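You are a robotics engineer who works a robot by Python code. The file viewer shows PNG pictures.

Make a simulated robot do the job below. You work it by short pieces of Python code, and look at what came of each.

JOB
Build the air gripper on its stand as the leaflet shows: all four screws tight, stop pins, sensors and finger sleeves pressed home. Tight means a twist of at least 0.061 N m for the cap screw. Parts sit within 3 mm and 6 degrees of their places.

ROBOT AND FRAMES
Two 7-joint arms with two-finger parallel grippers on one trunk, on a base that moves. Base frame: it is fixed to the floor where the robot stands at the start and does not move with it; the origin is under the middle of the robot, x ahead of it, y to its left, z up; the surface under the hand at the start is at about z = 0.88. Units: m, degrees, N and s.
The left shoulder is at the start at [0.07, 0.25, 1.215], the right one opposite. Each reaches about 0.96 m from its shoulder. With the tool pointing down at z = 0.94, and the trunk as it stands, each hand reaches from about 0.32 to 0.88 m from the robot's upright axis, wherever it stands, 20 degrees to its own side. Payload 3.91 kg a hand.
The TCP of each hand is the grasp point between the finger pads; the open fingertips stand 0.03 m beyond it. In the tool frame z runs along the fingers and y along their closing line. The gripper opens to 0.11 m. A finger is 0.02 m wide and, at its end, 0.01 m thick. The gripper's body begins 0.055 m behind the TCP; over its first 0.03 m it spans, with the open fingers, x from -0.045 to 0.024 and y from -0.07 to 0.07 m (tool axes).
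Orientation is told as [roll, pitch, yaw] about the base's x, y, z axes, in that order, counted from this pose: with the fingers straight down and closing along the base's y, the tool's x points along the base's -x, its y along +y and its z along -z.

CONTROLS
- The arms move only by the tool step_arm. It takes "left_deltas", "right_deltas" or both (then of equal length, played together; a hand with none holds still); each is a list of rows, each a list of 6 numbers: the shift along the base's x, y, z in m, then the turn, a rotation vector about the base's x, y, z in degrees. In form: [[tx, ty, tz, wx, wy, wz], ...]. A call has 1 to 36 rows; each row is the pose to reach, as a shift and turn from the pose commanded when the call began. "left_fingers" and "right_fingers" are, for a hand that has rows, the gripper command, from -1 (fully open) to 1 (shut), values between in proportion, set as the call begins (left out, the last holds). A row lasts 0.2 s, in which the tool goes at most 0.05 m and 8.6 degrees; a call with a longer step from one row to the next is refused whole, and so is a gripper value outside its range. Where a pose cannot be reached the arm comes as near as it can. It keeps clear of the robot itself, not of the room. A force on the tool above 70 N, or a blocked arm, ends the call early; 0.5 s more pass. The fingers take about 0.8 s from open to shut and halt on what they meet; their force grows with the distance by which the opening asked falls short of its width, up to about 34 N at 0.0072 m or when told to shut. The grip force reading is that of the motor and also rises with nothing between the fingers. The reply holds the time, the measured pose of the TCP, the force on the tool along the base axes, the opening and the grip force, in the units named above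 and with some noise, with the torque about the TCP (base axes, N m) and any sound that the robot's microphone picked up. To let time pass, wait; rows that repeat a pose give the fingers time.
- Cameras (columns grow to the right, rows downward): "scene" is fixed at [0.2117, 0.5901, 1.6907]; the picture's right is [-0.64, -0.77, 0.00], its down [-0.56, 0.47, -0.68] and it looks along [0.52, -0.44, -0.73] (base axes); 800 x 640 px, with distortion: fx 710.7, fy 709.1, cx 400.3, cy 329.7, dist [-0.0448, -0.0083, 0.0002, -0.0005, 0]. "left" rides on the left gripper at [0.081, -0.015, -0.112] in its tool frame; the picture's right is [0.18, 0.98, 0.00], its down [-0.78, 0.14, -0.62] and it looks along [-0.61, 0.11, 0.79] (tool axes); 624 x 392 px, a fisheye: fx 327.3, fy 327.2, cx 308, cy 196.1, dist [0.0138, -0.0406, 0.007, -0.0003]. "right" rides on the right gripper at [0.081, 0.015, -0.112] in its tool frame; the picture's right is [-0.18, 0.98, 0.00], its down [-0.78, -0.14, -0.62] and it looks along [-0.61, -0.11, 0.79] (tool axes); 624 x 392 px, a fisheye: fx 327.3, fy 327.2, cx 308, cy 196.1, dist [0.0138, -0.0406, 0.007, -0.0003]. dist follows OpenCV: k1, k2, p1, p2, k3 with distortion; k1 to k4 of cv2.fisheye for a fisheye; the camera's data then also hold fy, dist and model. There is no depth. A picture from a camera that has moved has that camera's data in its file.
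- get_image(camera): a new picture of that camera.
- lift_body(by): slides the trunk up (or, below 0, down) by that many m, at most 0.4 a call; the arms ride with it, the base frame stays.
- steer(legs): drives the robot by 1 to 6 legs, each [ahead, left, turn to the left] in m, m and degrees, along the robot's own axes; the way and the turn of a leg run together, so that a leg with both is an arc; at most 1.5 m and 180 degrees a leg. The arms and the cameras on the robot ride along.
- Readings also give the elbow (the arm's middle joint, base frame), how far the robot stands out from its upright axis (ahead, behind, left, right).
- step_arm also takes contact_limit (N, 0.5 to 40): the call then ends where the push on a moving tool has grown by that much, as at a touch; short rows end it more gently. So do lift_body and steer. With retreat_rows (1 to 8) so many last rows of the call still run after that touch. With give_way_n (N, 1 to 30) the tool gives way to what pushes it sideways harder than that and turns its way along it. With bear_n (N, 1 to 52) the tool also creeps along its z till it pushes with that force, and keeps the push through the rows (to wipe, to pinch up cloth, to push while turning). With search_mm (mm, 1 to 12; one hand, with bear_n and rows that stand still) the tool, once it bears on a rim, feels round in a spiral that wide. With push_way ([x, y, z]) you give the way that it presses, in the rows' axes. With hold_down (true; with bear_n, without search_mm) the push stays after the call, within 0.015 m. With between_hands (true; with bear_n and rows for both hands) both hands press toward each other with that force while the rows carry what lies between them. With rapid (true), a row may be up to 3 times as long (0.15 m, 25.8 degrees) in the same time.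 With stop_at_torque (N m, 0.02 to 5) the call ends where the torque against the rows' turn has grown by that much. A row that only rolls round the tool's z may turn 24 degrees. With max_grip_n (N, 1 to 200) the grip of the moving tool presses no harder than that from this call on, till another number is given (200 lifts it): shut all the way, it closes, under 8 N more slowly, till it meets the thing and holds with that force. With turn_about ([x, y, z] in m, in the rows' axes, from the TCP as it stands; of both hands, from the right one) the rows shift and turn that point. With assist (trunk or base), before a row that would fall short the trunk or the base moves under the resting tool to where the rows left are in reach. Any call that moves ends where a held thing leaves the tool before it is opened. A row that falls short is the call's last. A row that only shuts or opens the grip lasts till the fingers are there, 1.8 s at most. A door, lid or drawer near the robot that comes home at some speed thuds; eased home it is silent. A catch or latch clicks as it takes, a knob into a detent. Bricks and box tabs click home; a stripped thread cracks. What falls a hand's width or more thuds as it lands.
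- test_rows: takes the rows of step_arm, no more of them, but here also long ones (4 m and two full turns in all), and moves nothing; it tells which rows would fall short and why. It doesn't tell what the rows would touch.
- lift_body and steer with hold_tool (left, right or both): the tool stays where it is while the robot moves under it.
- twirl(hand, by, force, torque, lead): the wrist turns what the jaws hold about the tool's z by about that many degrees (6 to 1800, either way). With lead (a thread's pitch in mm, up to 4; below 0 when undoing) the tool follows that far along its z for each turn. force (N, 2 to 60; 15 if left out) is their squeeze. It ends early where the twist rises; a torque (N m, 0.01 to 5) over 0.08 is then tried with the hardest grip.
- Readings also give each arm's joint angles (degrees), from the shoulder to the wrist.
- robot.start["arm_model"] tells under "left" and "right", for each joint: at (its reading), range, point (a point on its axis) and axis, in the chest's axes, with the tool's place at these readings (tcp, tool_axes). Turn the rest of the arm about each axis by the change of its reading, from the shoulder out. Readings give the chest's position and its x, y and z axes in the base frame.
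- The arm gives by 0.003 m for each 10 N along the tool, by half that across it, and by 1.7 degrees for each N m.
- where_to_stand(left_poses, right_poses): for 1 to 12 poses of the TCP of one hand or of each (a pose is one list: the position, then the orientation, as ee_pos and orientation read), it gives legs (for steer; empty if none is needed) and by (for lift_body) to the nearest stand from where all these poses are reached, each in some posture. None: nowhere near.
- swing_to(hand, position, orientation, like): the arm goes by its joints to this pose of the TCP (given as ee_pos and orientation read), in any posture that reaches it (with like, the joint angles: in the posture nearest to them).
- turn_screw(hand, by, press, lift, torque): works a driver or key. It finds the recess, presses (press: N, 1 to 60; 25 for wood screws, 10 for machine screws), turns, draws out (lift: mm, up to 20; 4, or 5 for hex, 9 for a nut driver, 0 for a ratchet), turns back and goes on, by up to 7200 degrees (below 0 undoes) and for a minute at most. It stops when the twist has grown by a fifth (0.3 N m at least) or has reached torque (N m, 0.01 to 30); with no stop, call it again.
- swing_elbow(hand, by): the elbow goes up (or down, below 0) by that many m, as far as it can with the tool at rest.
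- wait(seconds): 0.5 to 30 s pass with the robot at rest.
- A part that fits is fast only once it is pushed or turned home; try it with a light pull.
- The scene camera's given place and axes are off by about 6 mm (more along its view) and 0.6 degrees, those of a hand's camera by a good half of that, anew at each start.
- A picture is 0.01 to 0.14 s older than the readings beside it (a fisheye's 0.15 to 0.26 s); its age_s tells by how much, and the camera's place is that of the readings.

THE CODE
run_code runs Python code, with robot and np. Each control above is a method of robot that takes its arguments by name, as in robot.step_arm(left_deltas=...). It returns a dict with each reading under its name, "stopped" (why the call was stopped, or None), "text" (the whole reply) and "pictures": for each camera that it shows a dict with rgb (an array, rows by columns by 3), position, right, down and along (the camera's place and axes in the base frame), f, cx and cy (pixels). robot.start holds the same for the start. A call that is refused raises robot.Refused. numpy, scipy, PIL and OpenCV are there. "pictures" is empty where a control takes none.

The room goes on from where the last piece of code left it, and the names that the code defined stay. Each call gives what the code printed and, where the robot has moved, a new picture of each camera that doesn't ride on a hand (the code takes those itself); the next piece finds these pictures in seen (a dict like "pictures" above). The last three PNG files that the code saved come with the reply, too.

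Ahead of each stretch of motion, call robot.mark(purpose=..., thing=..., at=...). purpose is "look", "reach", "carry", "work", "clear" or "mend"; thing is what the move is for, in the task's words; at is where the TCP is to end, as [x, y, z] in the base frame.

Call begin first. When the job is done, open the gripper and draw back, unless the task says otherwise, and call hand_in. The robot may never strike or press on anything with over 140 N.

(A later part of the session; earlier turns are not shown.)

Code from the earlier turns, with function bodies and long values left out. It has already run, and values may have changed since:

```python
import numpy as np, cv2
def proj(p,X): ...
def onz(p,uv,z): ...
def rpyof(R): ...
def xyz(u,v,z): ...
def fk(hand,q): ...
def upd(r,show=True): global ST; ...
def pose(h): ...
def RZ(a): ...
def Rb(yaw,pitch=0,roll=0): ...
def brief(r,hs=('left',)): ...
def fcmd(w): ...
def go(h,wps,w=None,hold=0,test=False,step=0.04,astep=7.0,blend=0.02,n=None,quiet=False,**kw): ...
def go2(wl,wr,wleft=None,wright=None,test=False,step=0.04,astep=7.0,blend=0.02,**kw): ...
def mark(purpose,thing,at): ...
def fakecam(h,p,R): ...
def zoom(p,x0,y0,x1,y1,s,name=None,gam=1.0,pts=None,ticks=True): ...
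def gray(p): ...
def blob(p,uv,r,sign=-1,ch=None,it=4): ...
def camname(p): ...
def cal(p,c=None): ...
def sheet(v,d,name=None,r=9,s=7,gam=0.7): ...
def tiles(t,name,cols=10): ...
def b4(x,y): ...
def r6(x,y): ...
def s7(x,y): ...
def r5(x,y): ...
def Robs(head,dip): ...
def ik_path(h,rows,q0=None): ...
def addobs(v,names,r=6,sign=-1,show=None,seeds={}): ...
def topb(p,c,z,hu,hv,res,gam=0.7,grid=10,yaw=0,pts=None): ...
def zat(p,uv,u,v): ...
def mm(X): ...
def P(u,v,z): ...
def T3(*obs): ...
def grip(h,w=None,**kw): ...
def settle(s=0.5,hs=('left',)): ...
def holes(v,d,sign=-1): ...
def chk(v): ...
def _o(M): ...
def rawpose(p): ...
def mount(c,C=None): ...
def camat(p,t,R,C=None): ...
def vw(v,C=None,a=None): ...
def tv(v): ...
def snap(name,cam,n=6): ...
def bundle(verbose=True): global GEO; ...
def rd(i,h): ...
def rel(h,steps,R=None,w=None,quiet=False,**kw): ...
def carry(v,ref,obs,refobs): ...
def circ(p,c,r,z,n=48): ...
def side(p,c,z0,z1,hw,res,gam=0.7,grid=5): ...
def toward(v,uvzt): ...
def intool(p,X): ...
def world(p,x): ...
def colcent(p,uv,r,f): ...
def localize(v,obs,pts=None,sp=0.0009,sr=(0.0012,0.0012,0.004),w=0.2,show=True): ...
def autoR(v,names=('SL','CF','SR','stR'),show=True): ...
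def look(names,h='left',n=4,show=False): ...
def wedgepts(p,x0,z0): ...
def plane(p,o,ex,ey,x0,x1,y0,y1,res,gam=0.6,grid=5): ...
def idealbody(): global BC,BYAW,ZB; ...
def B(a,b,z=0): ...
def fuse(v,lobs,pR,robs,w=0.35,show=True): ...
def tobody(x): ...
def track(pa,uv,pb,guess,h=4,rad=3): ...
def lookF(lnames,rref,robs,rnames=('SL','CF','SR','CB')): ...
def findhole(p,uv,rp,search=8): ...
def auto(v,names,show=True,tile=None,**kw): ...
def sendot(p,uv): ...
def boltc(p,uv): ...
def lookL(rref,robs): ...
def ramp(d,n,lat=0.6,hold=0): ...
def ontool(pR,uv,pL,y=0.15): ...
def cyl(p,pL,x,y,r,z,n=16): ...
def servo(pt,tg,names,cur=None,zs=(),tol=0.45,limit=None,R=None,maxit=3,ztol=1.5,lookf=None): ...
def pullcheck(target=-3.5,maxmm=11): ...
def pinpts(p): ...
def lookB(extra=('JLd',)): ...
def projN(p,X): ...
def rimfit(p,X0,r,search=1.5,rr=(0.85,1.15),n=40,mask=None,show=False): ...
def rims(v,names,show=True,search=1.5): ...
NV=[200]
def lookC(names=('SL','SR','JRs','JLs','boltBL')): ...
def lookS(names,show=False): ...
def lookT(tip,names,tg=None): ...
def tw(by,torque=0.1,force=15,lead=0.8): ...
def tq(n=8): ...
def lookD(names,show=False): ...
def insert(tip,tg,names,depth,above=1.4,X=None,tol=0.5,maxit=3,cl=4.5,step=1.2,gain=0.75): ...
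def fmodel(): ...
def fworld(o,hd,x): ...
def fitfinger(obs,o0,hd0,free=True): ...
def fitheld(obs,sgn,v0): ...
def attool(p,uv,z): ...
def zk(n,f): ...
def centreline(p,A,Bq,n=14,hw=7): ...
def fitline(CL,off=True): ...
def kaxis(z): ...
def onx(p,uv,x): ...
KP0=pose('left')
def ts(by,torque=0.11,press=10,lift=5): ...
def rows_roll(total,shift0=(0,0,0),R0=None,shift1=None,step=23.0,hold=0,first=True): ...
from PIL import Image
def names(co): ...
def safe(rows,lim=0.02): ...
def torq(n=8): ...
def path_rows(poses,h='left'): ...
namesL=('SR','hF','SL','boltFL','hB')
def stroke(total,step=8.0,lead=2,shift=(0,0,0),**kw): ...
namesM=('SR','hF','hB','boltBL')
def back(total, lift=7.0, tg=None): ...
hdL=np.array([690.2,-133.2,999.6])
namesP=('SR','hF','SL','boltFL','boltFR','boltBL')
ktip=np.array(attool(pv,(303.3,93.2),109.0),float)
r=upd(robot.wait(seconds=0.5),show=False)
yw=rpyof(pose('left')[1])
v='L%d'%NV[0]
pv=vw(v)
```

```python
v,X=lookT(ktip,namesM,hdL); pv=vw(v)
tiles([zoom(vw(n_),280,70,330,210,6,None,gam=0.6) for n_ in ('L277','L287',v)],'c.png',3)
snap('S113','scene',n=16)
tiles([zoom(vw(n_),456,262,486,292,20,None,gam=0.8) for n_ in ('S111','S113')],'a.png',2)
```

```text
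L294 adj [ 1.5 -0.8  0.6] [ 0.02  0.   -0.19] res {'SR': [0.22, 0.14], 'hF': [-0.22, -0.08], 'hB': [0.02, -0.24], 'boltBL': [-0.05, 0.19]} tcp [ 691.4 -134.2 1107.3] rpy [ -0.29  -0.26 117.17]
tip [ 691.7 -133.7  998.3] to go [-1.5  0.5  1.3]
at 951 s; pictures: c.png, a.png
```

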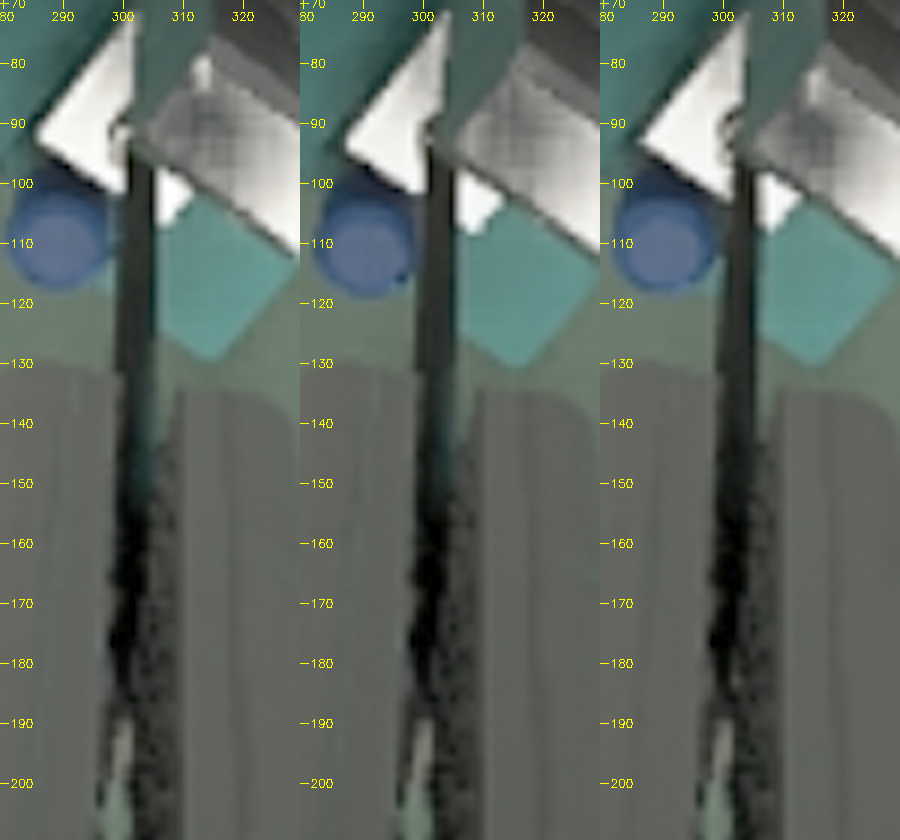

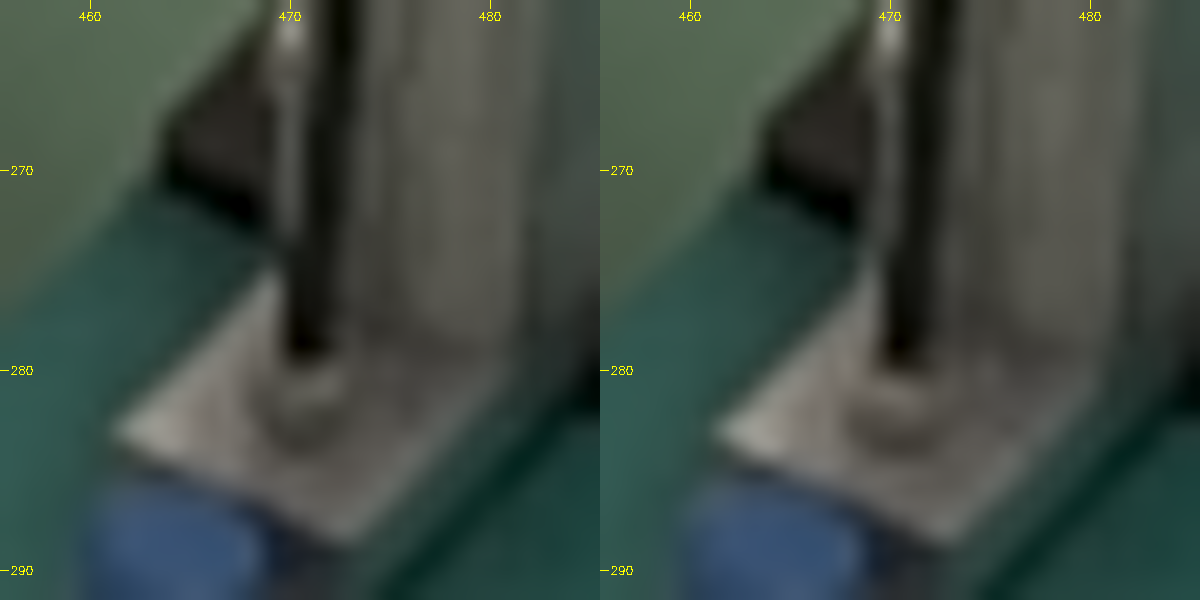

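```python
r=back(241,lift=6.5,tg=(-1.0,0.3,0))
hdL=np.array([690.3,-133.2,998.7])
v,X=lookT(ktip,namesL,hdL); pv=vw(v)
zoom(pv,290,75,320,105,28,'b.png',gam=0.8,pts=[proj(pv,P(*hdL)),proj(pv,world(pv,ktip))])
zoom(pv,170,30,340,130,8,'a.png',gam=0.8)
```

```text
t=954.1 stopped=None
 left: uvz=[ 0.6884 -0.1331  1.1115] rpy_b=[ 0.3 -0.1 -2. ] F=[-0.5, -0.2, -0.2] mean=[0.01, 0.21, -0.35] T=[0.02, -0.01, 0.0] w=0.0032 g=34.7 q=[98.8, 23.9, -88.7, 102.3, 98.7, -93.2, 90.4]
  >> left joints allow a turn about the tool's z of: [260.0, -80.0]
L295 adj [ 0.1 -0.5  0.4] [ 0.04  0.06 -0.19] res {'SR': [0.17, -0.16], 'hF': [-0.01, 0.13], 'SL': [-0.29, 0.21], 'boltFL': [0.31, -0.37], 'hB': [-0.12, 0.04]} tcp [ 688.8 -132.6 1111.2] rpy [ 0.18  0.05 -2.04]
tip [ 688.6 -132.2 1002.2] to go [ 1.7 -1.  -3.5]
at 954 s; pictures: scene, b.png, a.png
```

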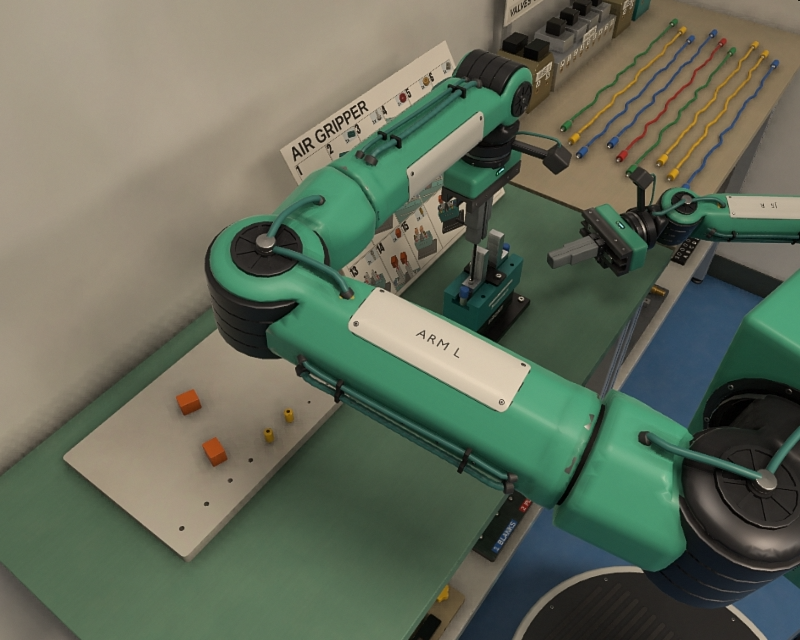

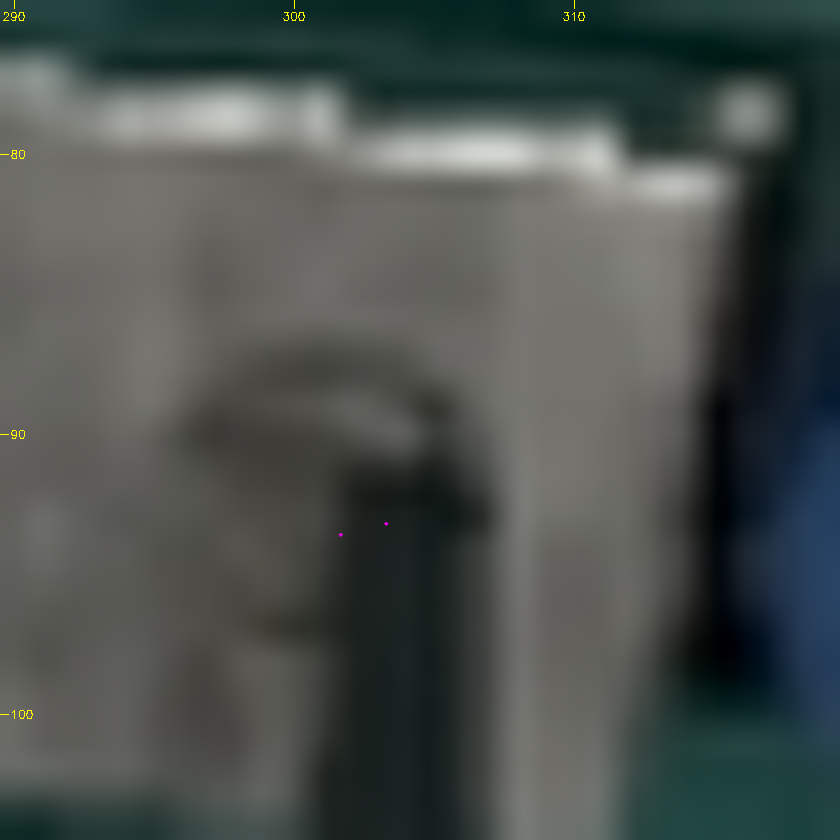

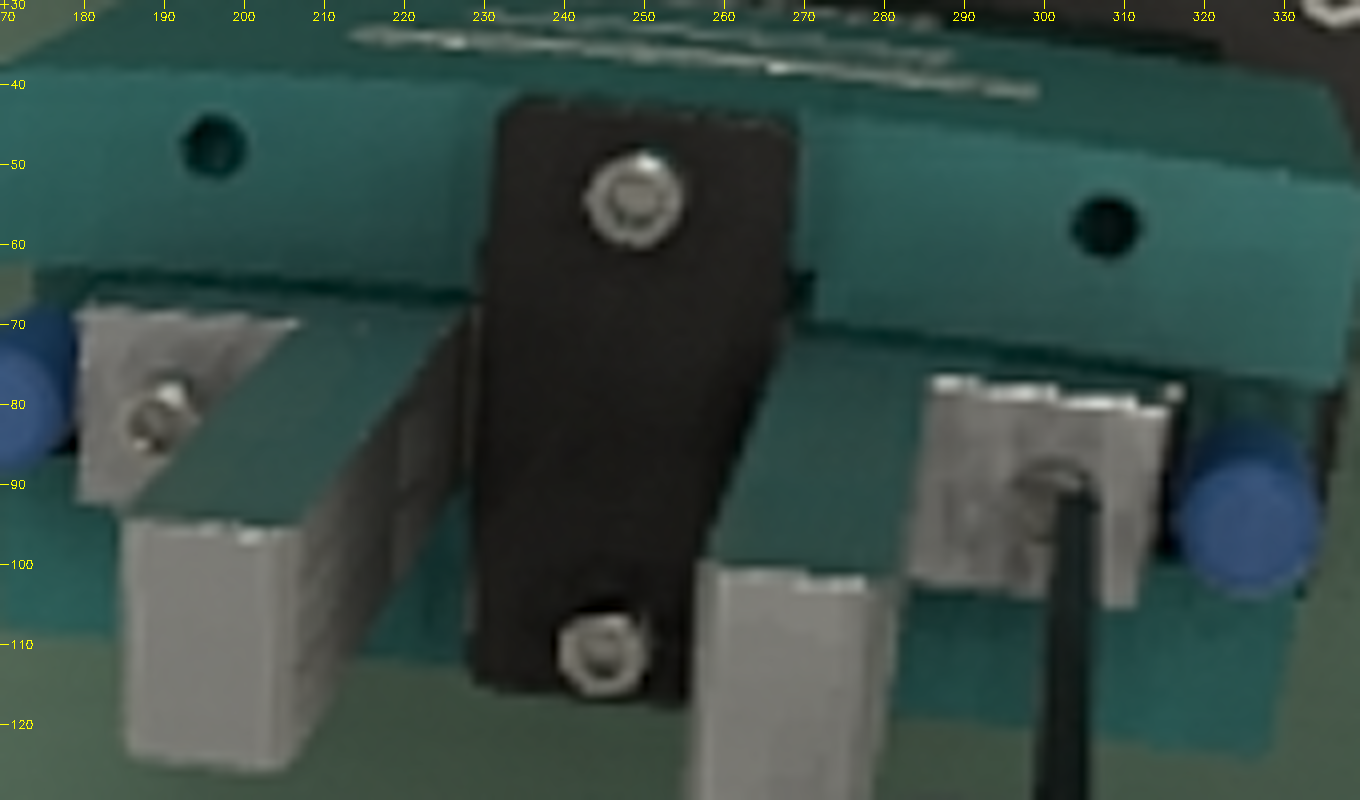

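```python
ktip=np.array(attool(pv,(304.1,93.4),109.0),float); print(ktip)
hdL=mm(onz(pv,(301.45,93.3),0.9987)); print(hdL)
X=mm(world(pv,ktip)); d_=hdL+[0,0,1.2]-X; print(X,d_)
rel('left',[(0.9*d_[0],0.9*d_[1],d_[2])]*3)
v,X=lookT(ktip,namesL,hdL); pv=vw(v)
zoom(pv,290,75,320,105,28,'b.png',gam=0.8,pts=[proj(pv,P(*hdL)),proj(pv,world(pv,ktip))])
```

```text
[  0.1055   0.6082 109.    ]
[ 690.1 -133.4  998.7]
[ 688.6 -131.7 1002.2] [ 1.5 -1.7 -2.3]
t=954.8 stopped=None
 left: uvz=[ 0.6906 -0.1335  1.1067] rpy_b=[ 0.3 -0.1 -2.1] F=[-0.4, 0.5, 0.9] mean=[0.08, 0.13, -0.11] T=[-0.01, 0.01, 0.02] w=0.0032 g=33.7 q=[98.6, 23.7, -88.8, 101.9, 98.4, -93.1, 90.1]
  >> left joints allow a turn about the tool's z of: [260.0, -80.0]
L296 adj [ 0.2 -0.6  1.6] [ 0.04  0.06 -0.14] res {'SR': [0.12, -0.16], 'hF': [-0.05, 0.14], 'SL': [-0.17, 0.16], 'boltFL': [0.36, -0.34], 'hB': [-0.13, 0.07]} tcp [ 691.1 -134.4 1108.9] rpy [ 0.34  0.06 -2.16]
tip [ 690.9 -133.1  999.9] to go [-0.8 -0.3 -1.2]
at 955 s; pictures: scene, b.png
```

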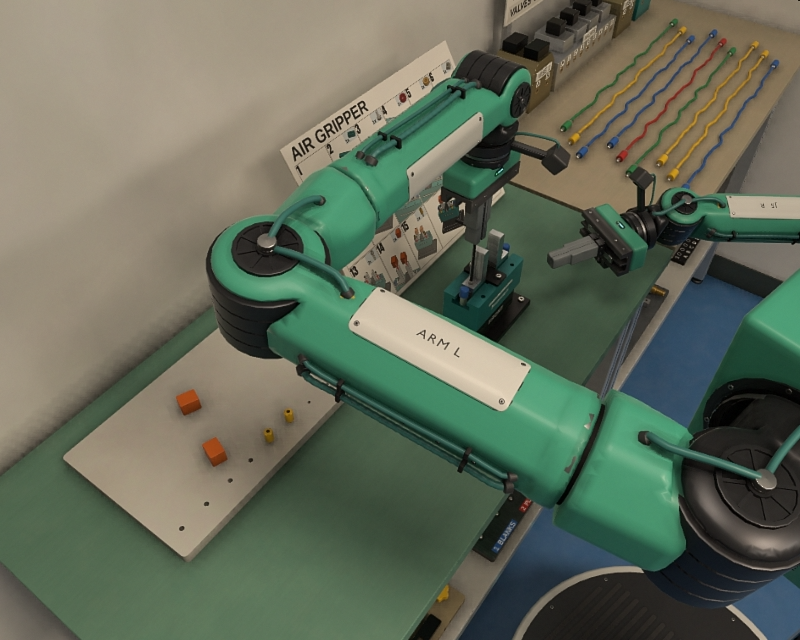

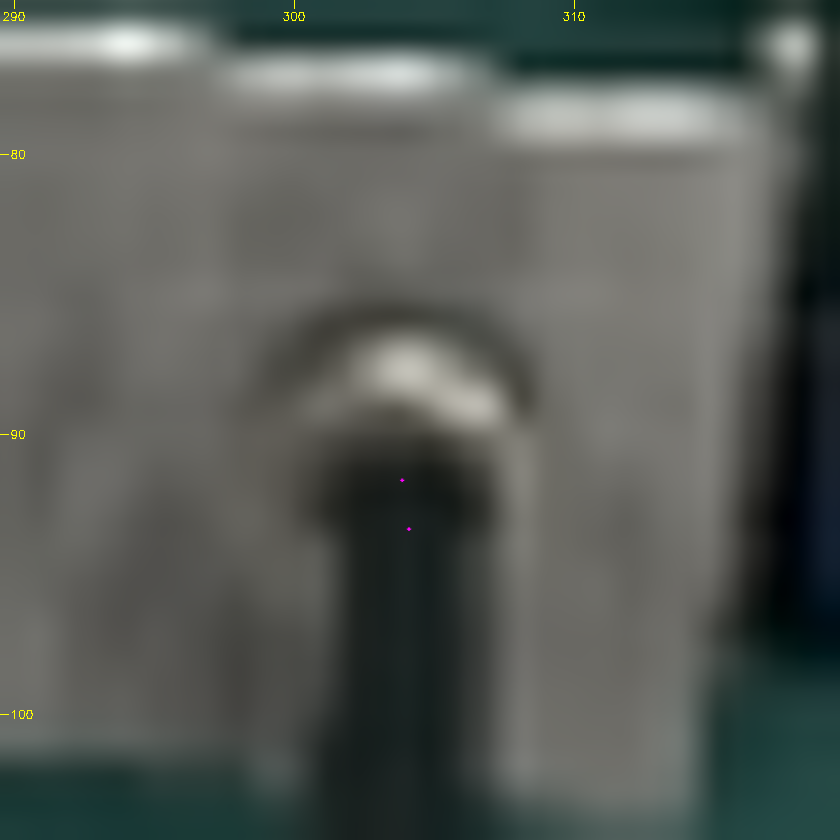

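```python
rel('left',[(-0.9,-0.25,-0.4)]*3)
v,X=lookT(ktip,namesL,hdL)
d_=np.clip((hdL-X)[:2]*0.7,-0.6,0.6)
r=rel('left',[(d_[0],d_[1],-0.3)]*5,bear_n=5)
v,X=lookT(ktip,namesL,hdL); pv=vw(v)
zoom(pv,290,75,320,105,28,'b.png',gam=0.8,pts=[proj(pv,P(*hdL)),proj(pv,world(pv,ktip))])
```

```text
t=955.5 stopped=None
 left: uvz=[ 0.6902 -0.1344  1.1086] rpy_b=[ 0.3 -0.1 -1.6] F=[0.0, 0.1, 0.7] mean=[0.56, 0.25, 1.0] T=[0.02, 0.0, -0.03] w=0.0032 g=34.0 q=[98.6, 23.5, -88.9, 101.8, 98.4, -93.1, 90.7]
  >> left joints allow a turn about the tool's z of: [260.0, -80.0]
L297 adj [ 0.6 -0.9  0.5] [ 0.04  0.03 -0.24] res {'SR': [0.1, -0.17], 'hF': [-0.01, 0.17], 'SL': [-0.24, 0.13], 'boltFL': [0.28, -0.17], 'hB': [-0.08, 0.0]} tcp [ 690.  -135.1 1108.5] rpy [ 0.39  0.01 -1.65]
tip [ 690.  -133.8  999.5] to go [ 0.1  0.4 -0.8]
t=956.7 stopped=None
 left: uvz=[ 0.6899 -0.1341  1.1085] rpy_b=[ 0.2 -0.2 -1.6] F=[0.7, 0.5, 3.9] mean=[0.67, 0.02, 4.1] T=[-0.02, -0.05, -0.02] w=0.0032 g=34.0 q=[98.5, 23.6, -88.8, 101.9, 98.3, -93.0, 90.7]
  >> left joints allow a turn about the tool's z of: [260.0, -80.0]
L298 adj [-0.3 -1.2  0.5] [ 0.04  0.05 -0.27] res {'SR': [0.13, -0.14], 'hF': [0.05, 0.23], 'SL': [-0.21, 0.07], 'boltFL': [0.32, -0.24], 'hB': [-0.24, 0.0]} tcp [ 689.7 -135.  1108.4] rpy [ 0.27 -0.13 -1.72]
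tip [ 689.9 -133.8  999.4] to go [ 0.2  0.4 -0.7]
at 957 s; pictures: scene, b.png
```

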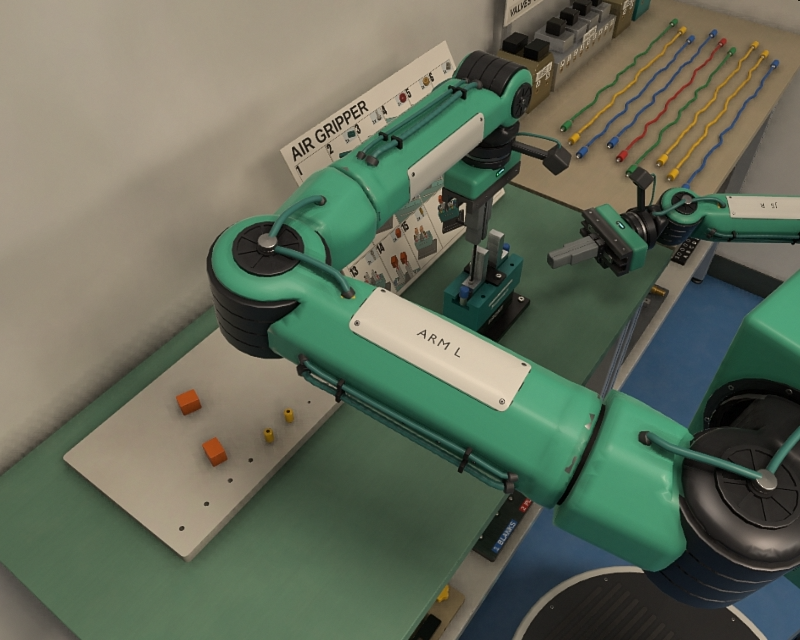

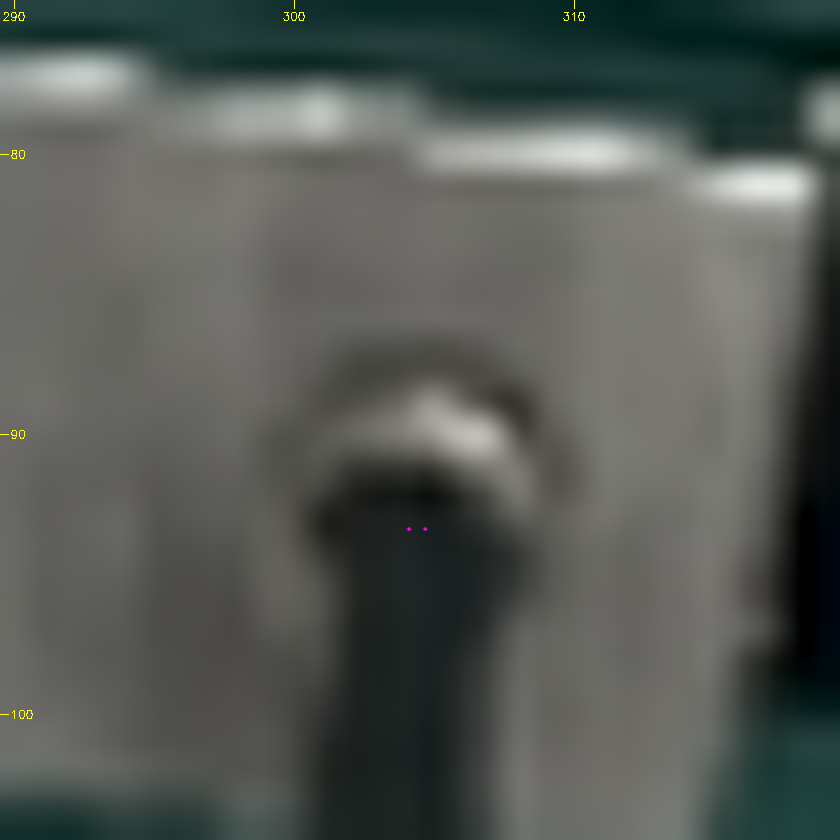

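```python
r=stroke(-126,step=3.5,lead=0,shift=(0.15,0.4,0),bear_n=5,stop_at_torque=0.09)
r=upd(robot.wait(seconds=0.5),show=False); brief(r)
NV[0]+=1; v='L%d'%NV[0]; snap(v,'left',n=12); pv=vw(v)
Image.fromarray(pv['rgb']).resize((1248,784),Image.LANCZOS).save('a.png')
zoom(pv,290,78,320,108,28,'b.png',gam=0.8)
```

```text
t=964.3 stopped=None
 left: uvz=[ 0.6916 -0.1329  1.107 ] rpy_b=[   0.1    0.1 -127.6] F=[-0.2, 0.5, 4.9] mean=None T=[-0.01, -0.05, 0.02] w=0.0032 g=34.0 q=[92.8, 23.7, -81.8, 102.2, 94.2, -98.4, -34.8]
  >> left joints allow a turn about the tool's z of: [130.0, -210.0]
t=964.8 stopped=None
 left: uvz=[ 0.6916 -0.1327  1.107 ] rpy_b=[   0.1   -0.2 -127.5] F=[-0.2, -0.6, 4.0] mean=[0.52, -0.16, 4.14] T=[-0.03, -0.02, 0.01] w=0.0032 g=33.6 q=[92.7, 23.8, -81.8, 102.3, 94.2, -98.3, -34.8]
at 965 s; pictures: scene, a.png, b.png
```

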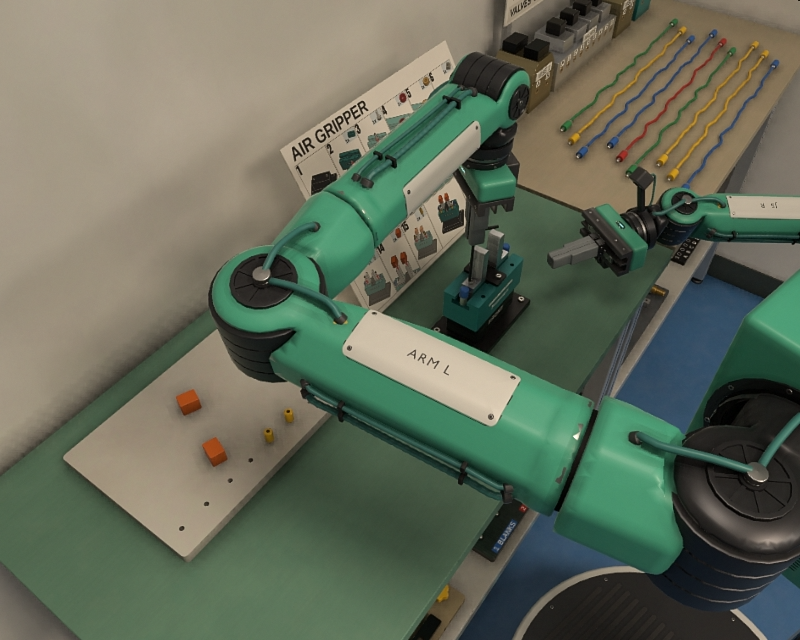

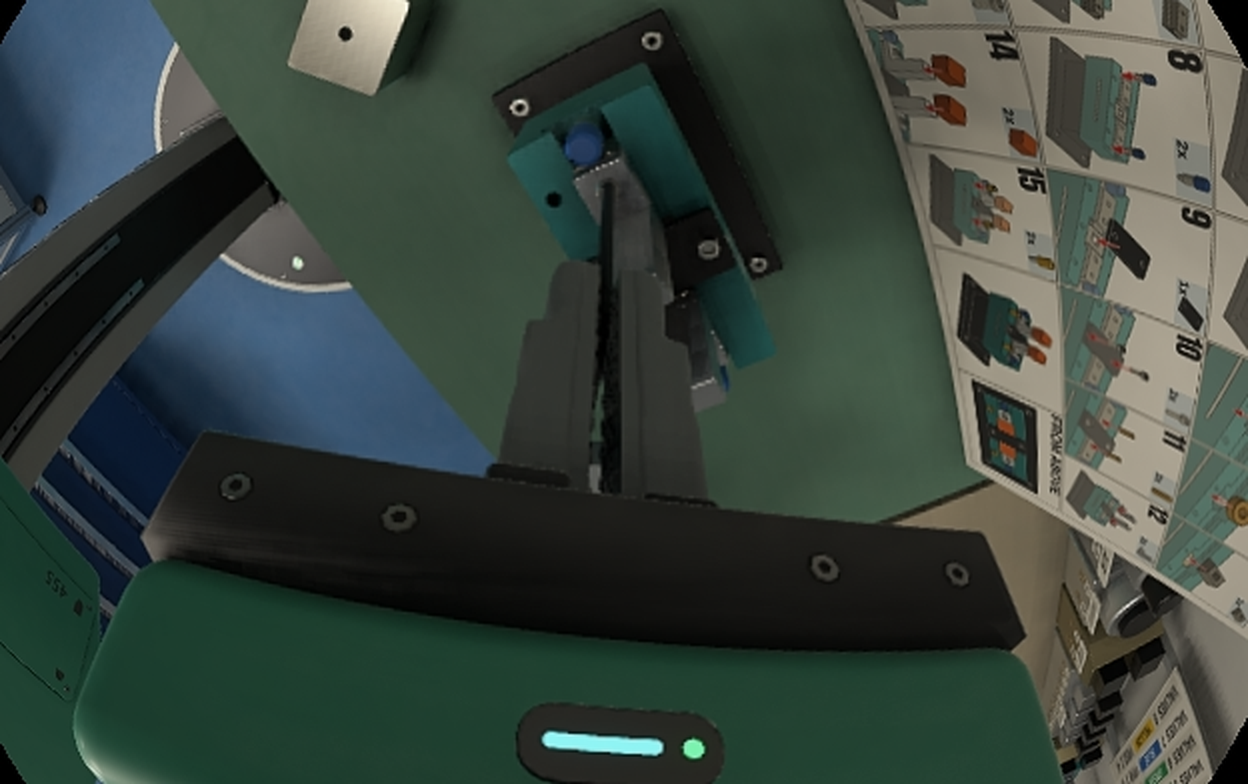

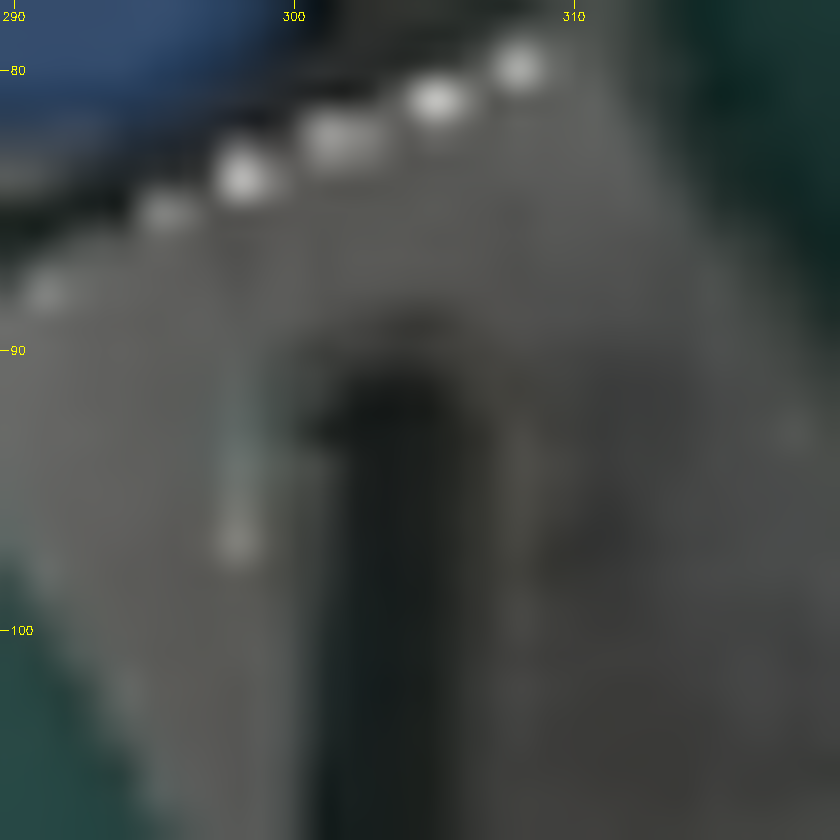

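```python
namesQ=('SL','hB','boltFL','boltBL','boltBR')
v,X=lookT(ktip,namesQ,hdL); pv=vw(v)
snap(v,'left',n=24); rims(v,namesQ); pv=vw(v)
zoom(pv,290,78,320,108,28,'b.png',gam=0.55,pts=[proj(pv,P(*hdL)),proj(pv,world(pv,ktip))])
```

```text
L300 adj [0.  1.1 0.7] [ 0.12 -0.08  0.43] res {'SL': [0.16, -0.05], 'hB': [-0.36, 0.73], 'boltFL': [-0.57, -0.33], 'boltBL': [0.09, 0.23], 'boltBR': [2.25, -3.23]} tcp [ 691.3 -131.1 1107.8] rpy [   0.18    0.04 -127.08]
tip [ 692.2 -131.6  998.8] to go [-2.1 -1.8 -0.1]
L300 adj [0.  1.1 0.7] [ 0.12 -0.08  0.43] res {'SL': [0.17, -0.06], 'hB': [-0.36, 0.74], 'boltFL': [-0.58, -0.33], 'boltBL': [0.09, 0.24], 'boltBR': [2.25, -3.22]} tcp [ 691.4 -131.1 1107.7] rpy [   0.18    0.04 -127.08]
at 965 s; pictures: b.png
```

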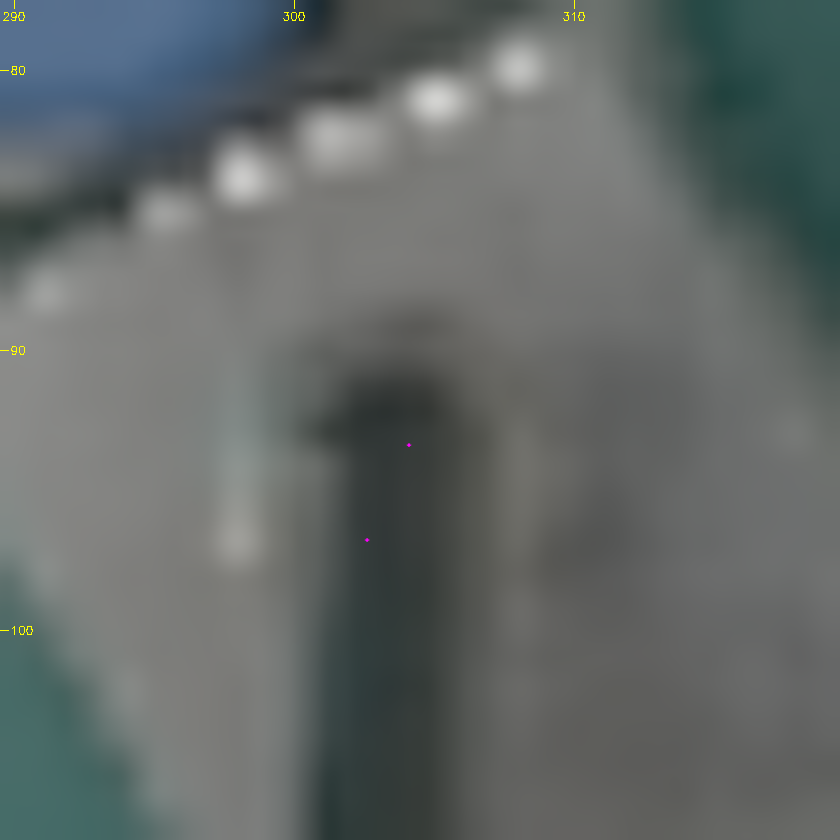

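```python
r=back(135,lift=8.0,tg=(-1.3,-1.2,0))
v,X=lookT(ktip,namesL,hdL); pv=vw(v)
snap(v,'left',n=20); rims(v,namesL); pv=vw(v)
zoom(pv,290,75,320,105,28,'b.png',gam=0.8,pts=[proj(pv,P(*hdL)),proj(pv,world(pv,ktip))])
```

```text
t=967.3 stopped=None
 left: uvz=[ 0.6912 -0.1343  1.1112] rpy_b=[0.1 0.5 7.3] F=[-0.5, -0.1, -0.3] mean=[-0.14, 0.4, -0.54] T=[0.02, 0.01, 0.0] w=0.0032 g=34.0 q=[96.3, 23.7, -85.7, 101.5, 97.4, -95.4, 99.5]
  >> left joints allow a turn about the tool's z of: [270.0, -70.0]
L301 adj [-0.  -0.6  1.2] [ 0.03  0.07 -0.25] res {'SR': [0.08, -0.23], 'hF': [0.01, 0.35], 'SL': [-0.17, 0.09], 'boltFL': [0.34, -0.27], 'hB': [-0.18, 0.0]} tcp [ 690.8 -134.6 1112.1] rpy [0.13 0.55 7.16]
tip [ 689.5 -133.9 1003.1] to go [ 0.6  0.5 -4.4]
L301 adj [-0.1 -0.6  1.2] [ 0.03  0.07 -0.24] res {'SR': [0.09, -0.23], 'hF': [0.0, 0.35], 'SL': [-0.16, 0.08], 'boltFL': [0.33, -0.27], 'hB': [-0.18, 0.01]} tcp [ 690.8 -134.6 1112.1] rpy [0.13 0.55 7.16]
at 967 s; pictures: scene, b.png
```

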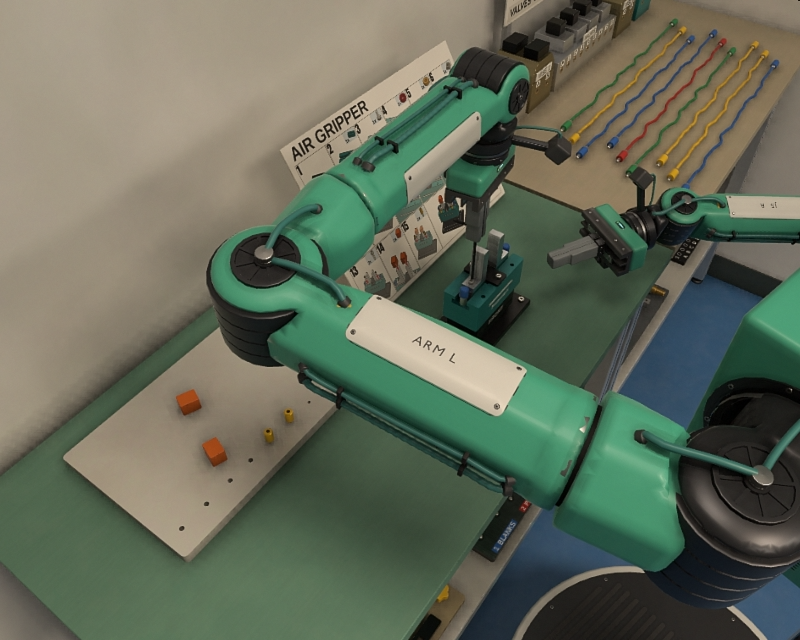

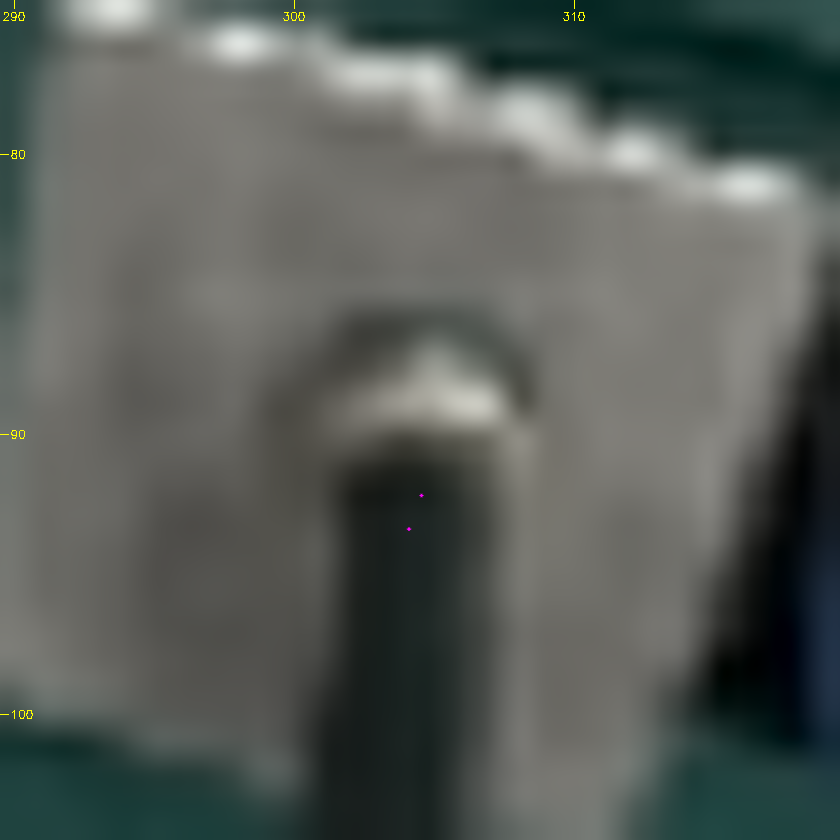

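```python
r=ts(720)
snap('L114','left',n=12)
Image.fromarray(vw('L114')['rgb']).resize((1248,784),Image.LANCZOS).save('a.png')
zoom(vw('L114'),285,72,325,112,20,'b.png',gam=0.8)
```

```text
t=984.0 stopped=the twist has grown
 left: uvz=[ 0.6891 -0.1327  1.103 ] rpy_b=[  -0.1   -0.5 -155.1] F=[0.4, -0.1, -0.9] mean=None T=[0.03, 0.01, 0.0] w=0.0032 g=34.0 q=[89.7, 23.1, -78.6, 102.0, 92.4, -100.9, -62.2]
  >> turned: 55.0
  >> stopped: the twist has grown
['time: 984.0', 'turned: 55.0', 'stopped: the twist has grown']
at 984 s; pictures: scene, a.png, b.png
```

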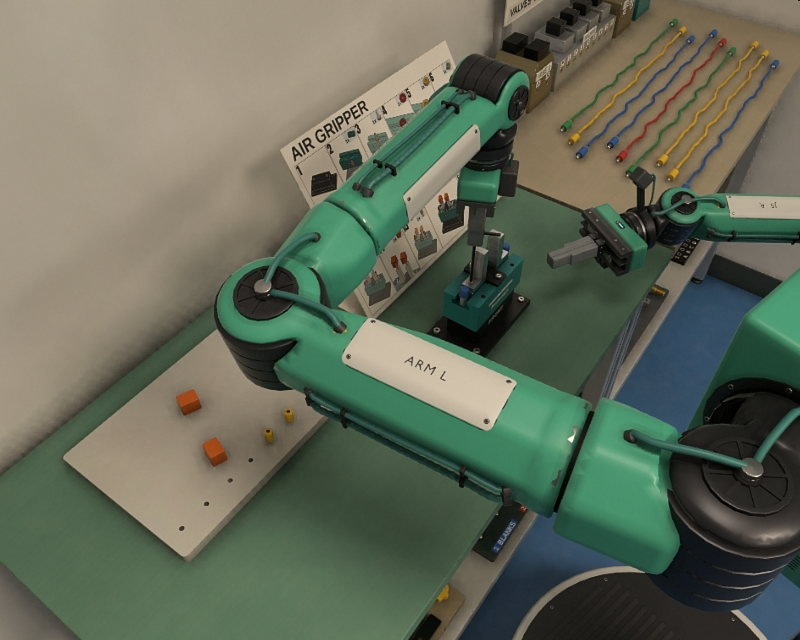

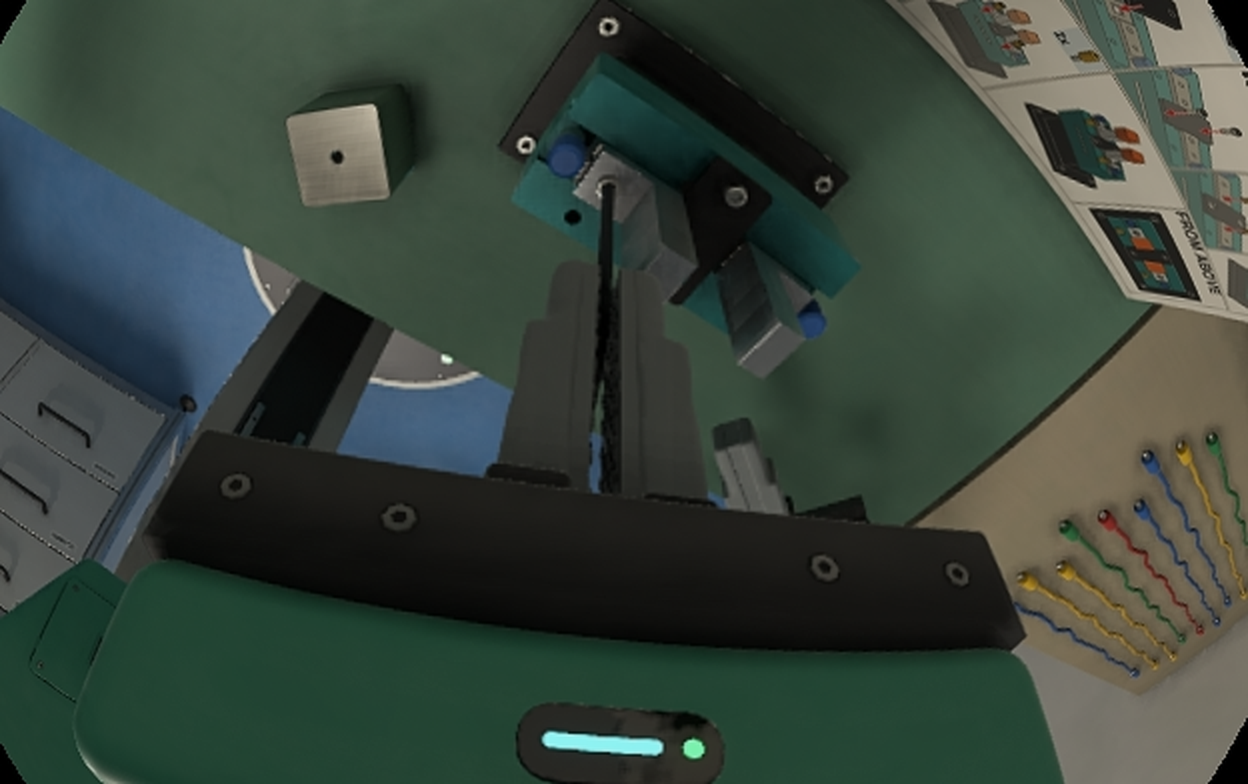

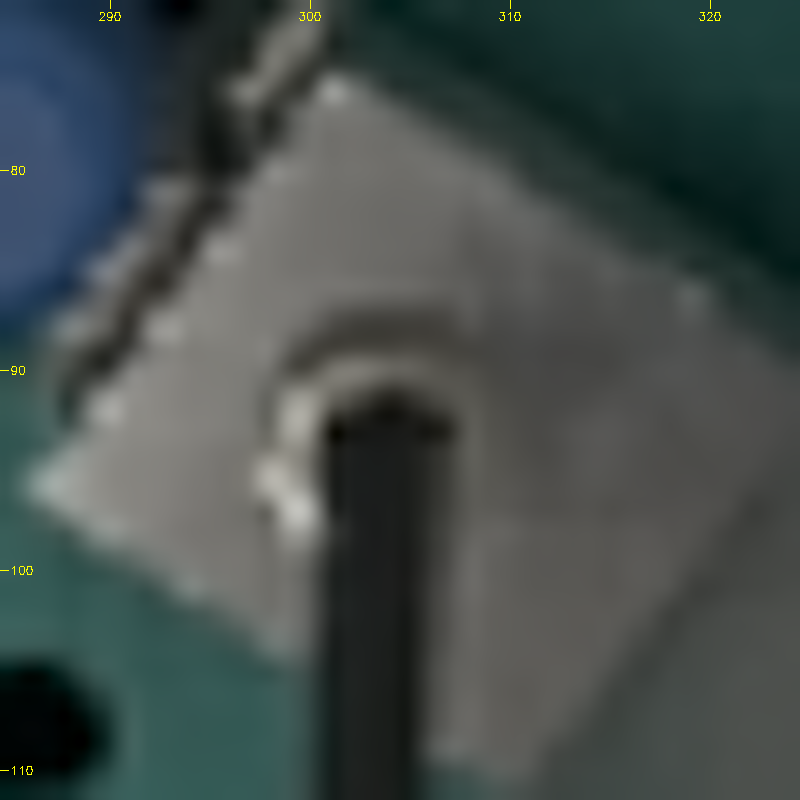

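```python
p0,Rc=pose('left')
mark('clear','hex key',p0+P(0,0,10))
rows=[[0,0,z/1000,0,0,0.8] for z in (1.5,3,4.5,6.5,9,12)]
r=upd(robot.step_arm(left_deltas=safe(rows),contact_limit=6),show=False); brief(r)
print(KP0, kaxis(924.3), kaxis(886))
```

```text
t=985.6 stopped=None
 left: uvz=[ 0.6898 -0.1333  1.1144] rpy_b=[   0.    -0.3 -154.2] F=[0.4, -0.2, -0.3] mean=None T=[-0.02, -0.02, 0.04] w=0.0032 g=33.8 q=[90.5, 22.9, -78.0, 101.8, 93.2, -101.7, -61.1]
  >> left joints allow a turn about the tool's z of: [110.0, -230.0]
(array([0.6013, 0.1171, 0.9942]), array([[-0.7681,  0.64  , -0.0208],
       [ 0.6399,  0.7683,  0.0105],
       [ 0.0227, -0.0052, -0.9997]])) [611.6902 -28.2888 924.3   ] [611.154 -27.676 886.   ]
at 986 s; pictures: scene
```

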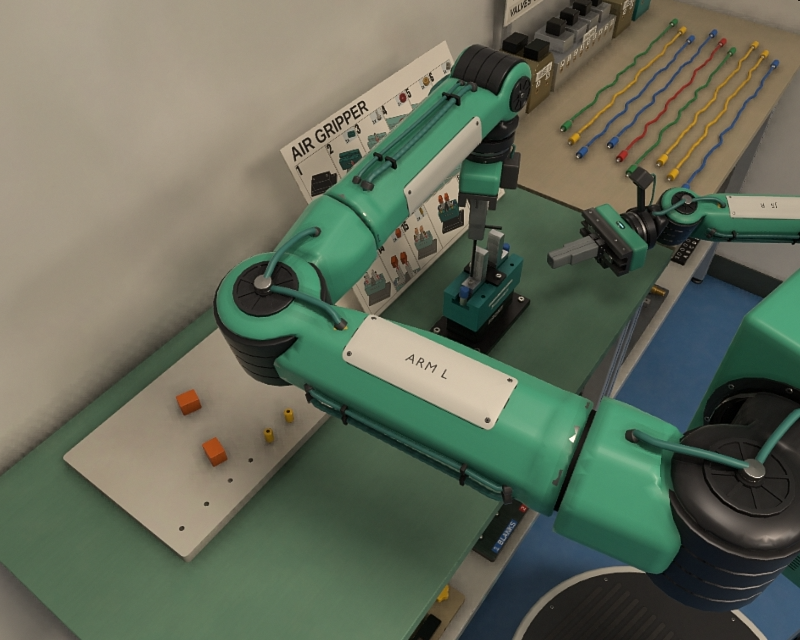

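```python
blk=np.array([611.0,-28.1,924.3])
tgt=P(611.0,-28.1,1040.5)
mark('carry','hex key',P(611,-28.1,994))
go('left',[(P(660,-93,1117),Rb(-125)),(P(620,-40,1075),Rb(-70)),(tgt,Rb(-53.5))],hold=3)
NV[0]+=1; v='L%d'%NV[0]; snap(v,'left',n=12); pv=vw(v)
Image.fromarray(pv['rgb']).resize((1248,784),Image.LANCZOS).save('a.png')
zoom(pv,280,65,330,115,16,'b.png',gam=0.8,pts=[proj(pv,P(*blk)),proj(pv,world(pv,ktip))])
```

```text
t=989.5 stopped=None
 left: uvz=[ 0.6108 -0.0281  1.0408] rpy_b=[  0.    0.4 -53.7] F=[0.6, 0.8, 0.2] mean=[0.16, 0.34, -0.19] T=[-0.04, -0.04, 0.01] w=0.0032 g=33.6 q=[89.3, 39.2, -87.3, 126.2, 90.9, -92.4, 47.1]
  >> left joints allow a turn about the tool's z of: [210.0, -120.0]
at 990 s; pictures: scene, a.png, b.png
```

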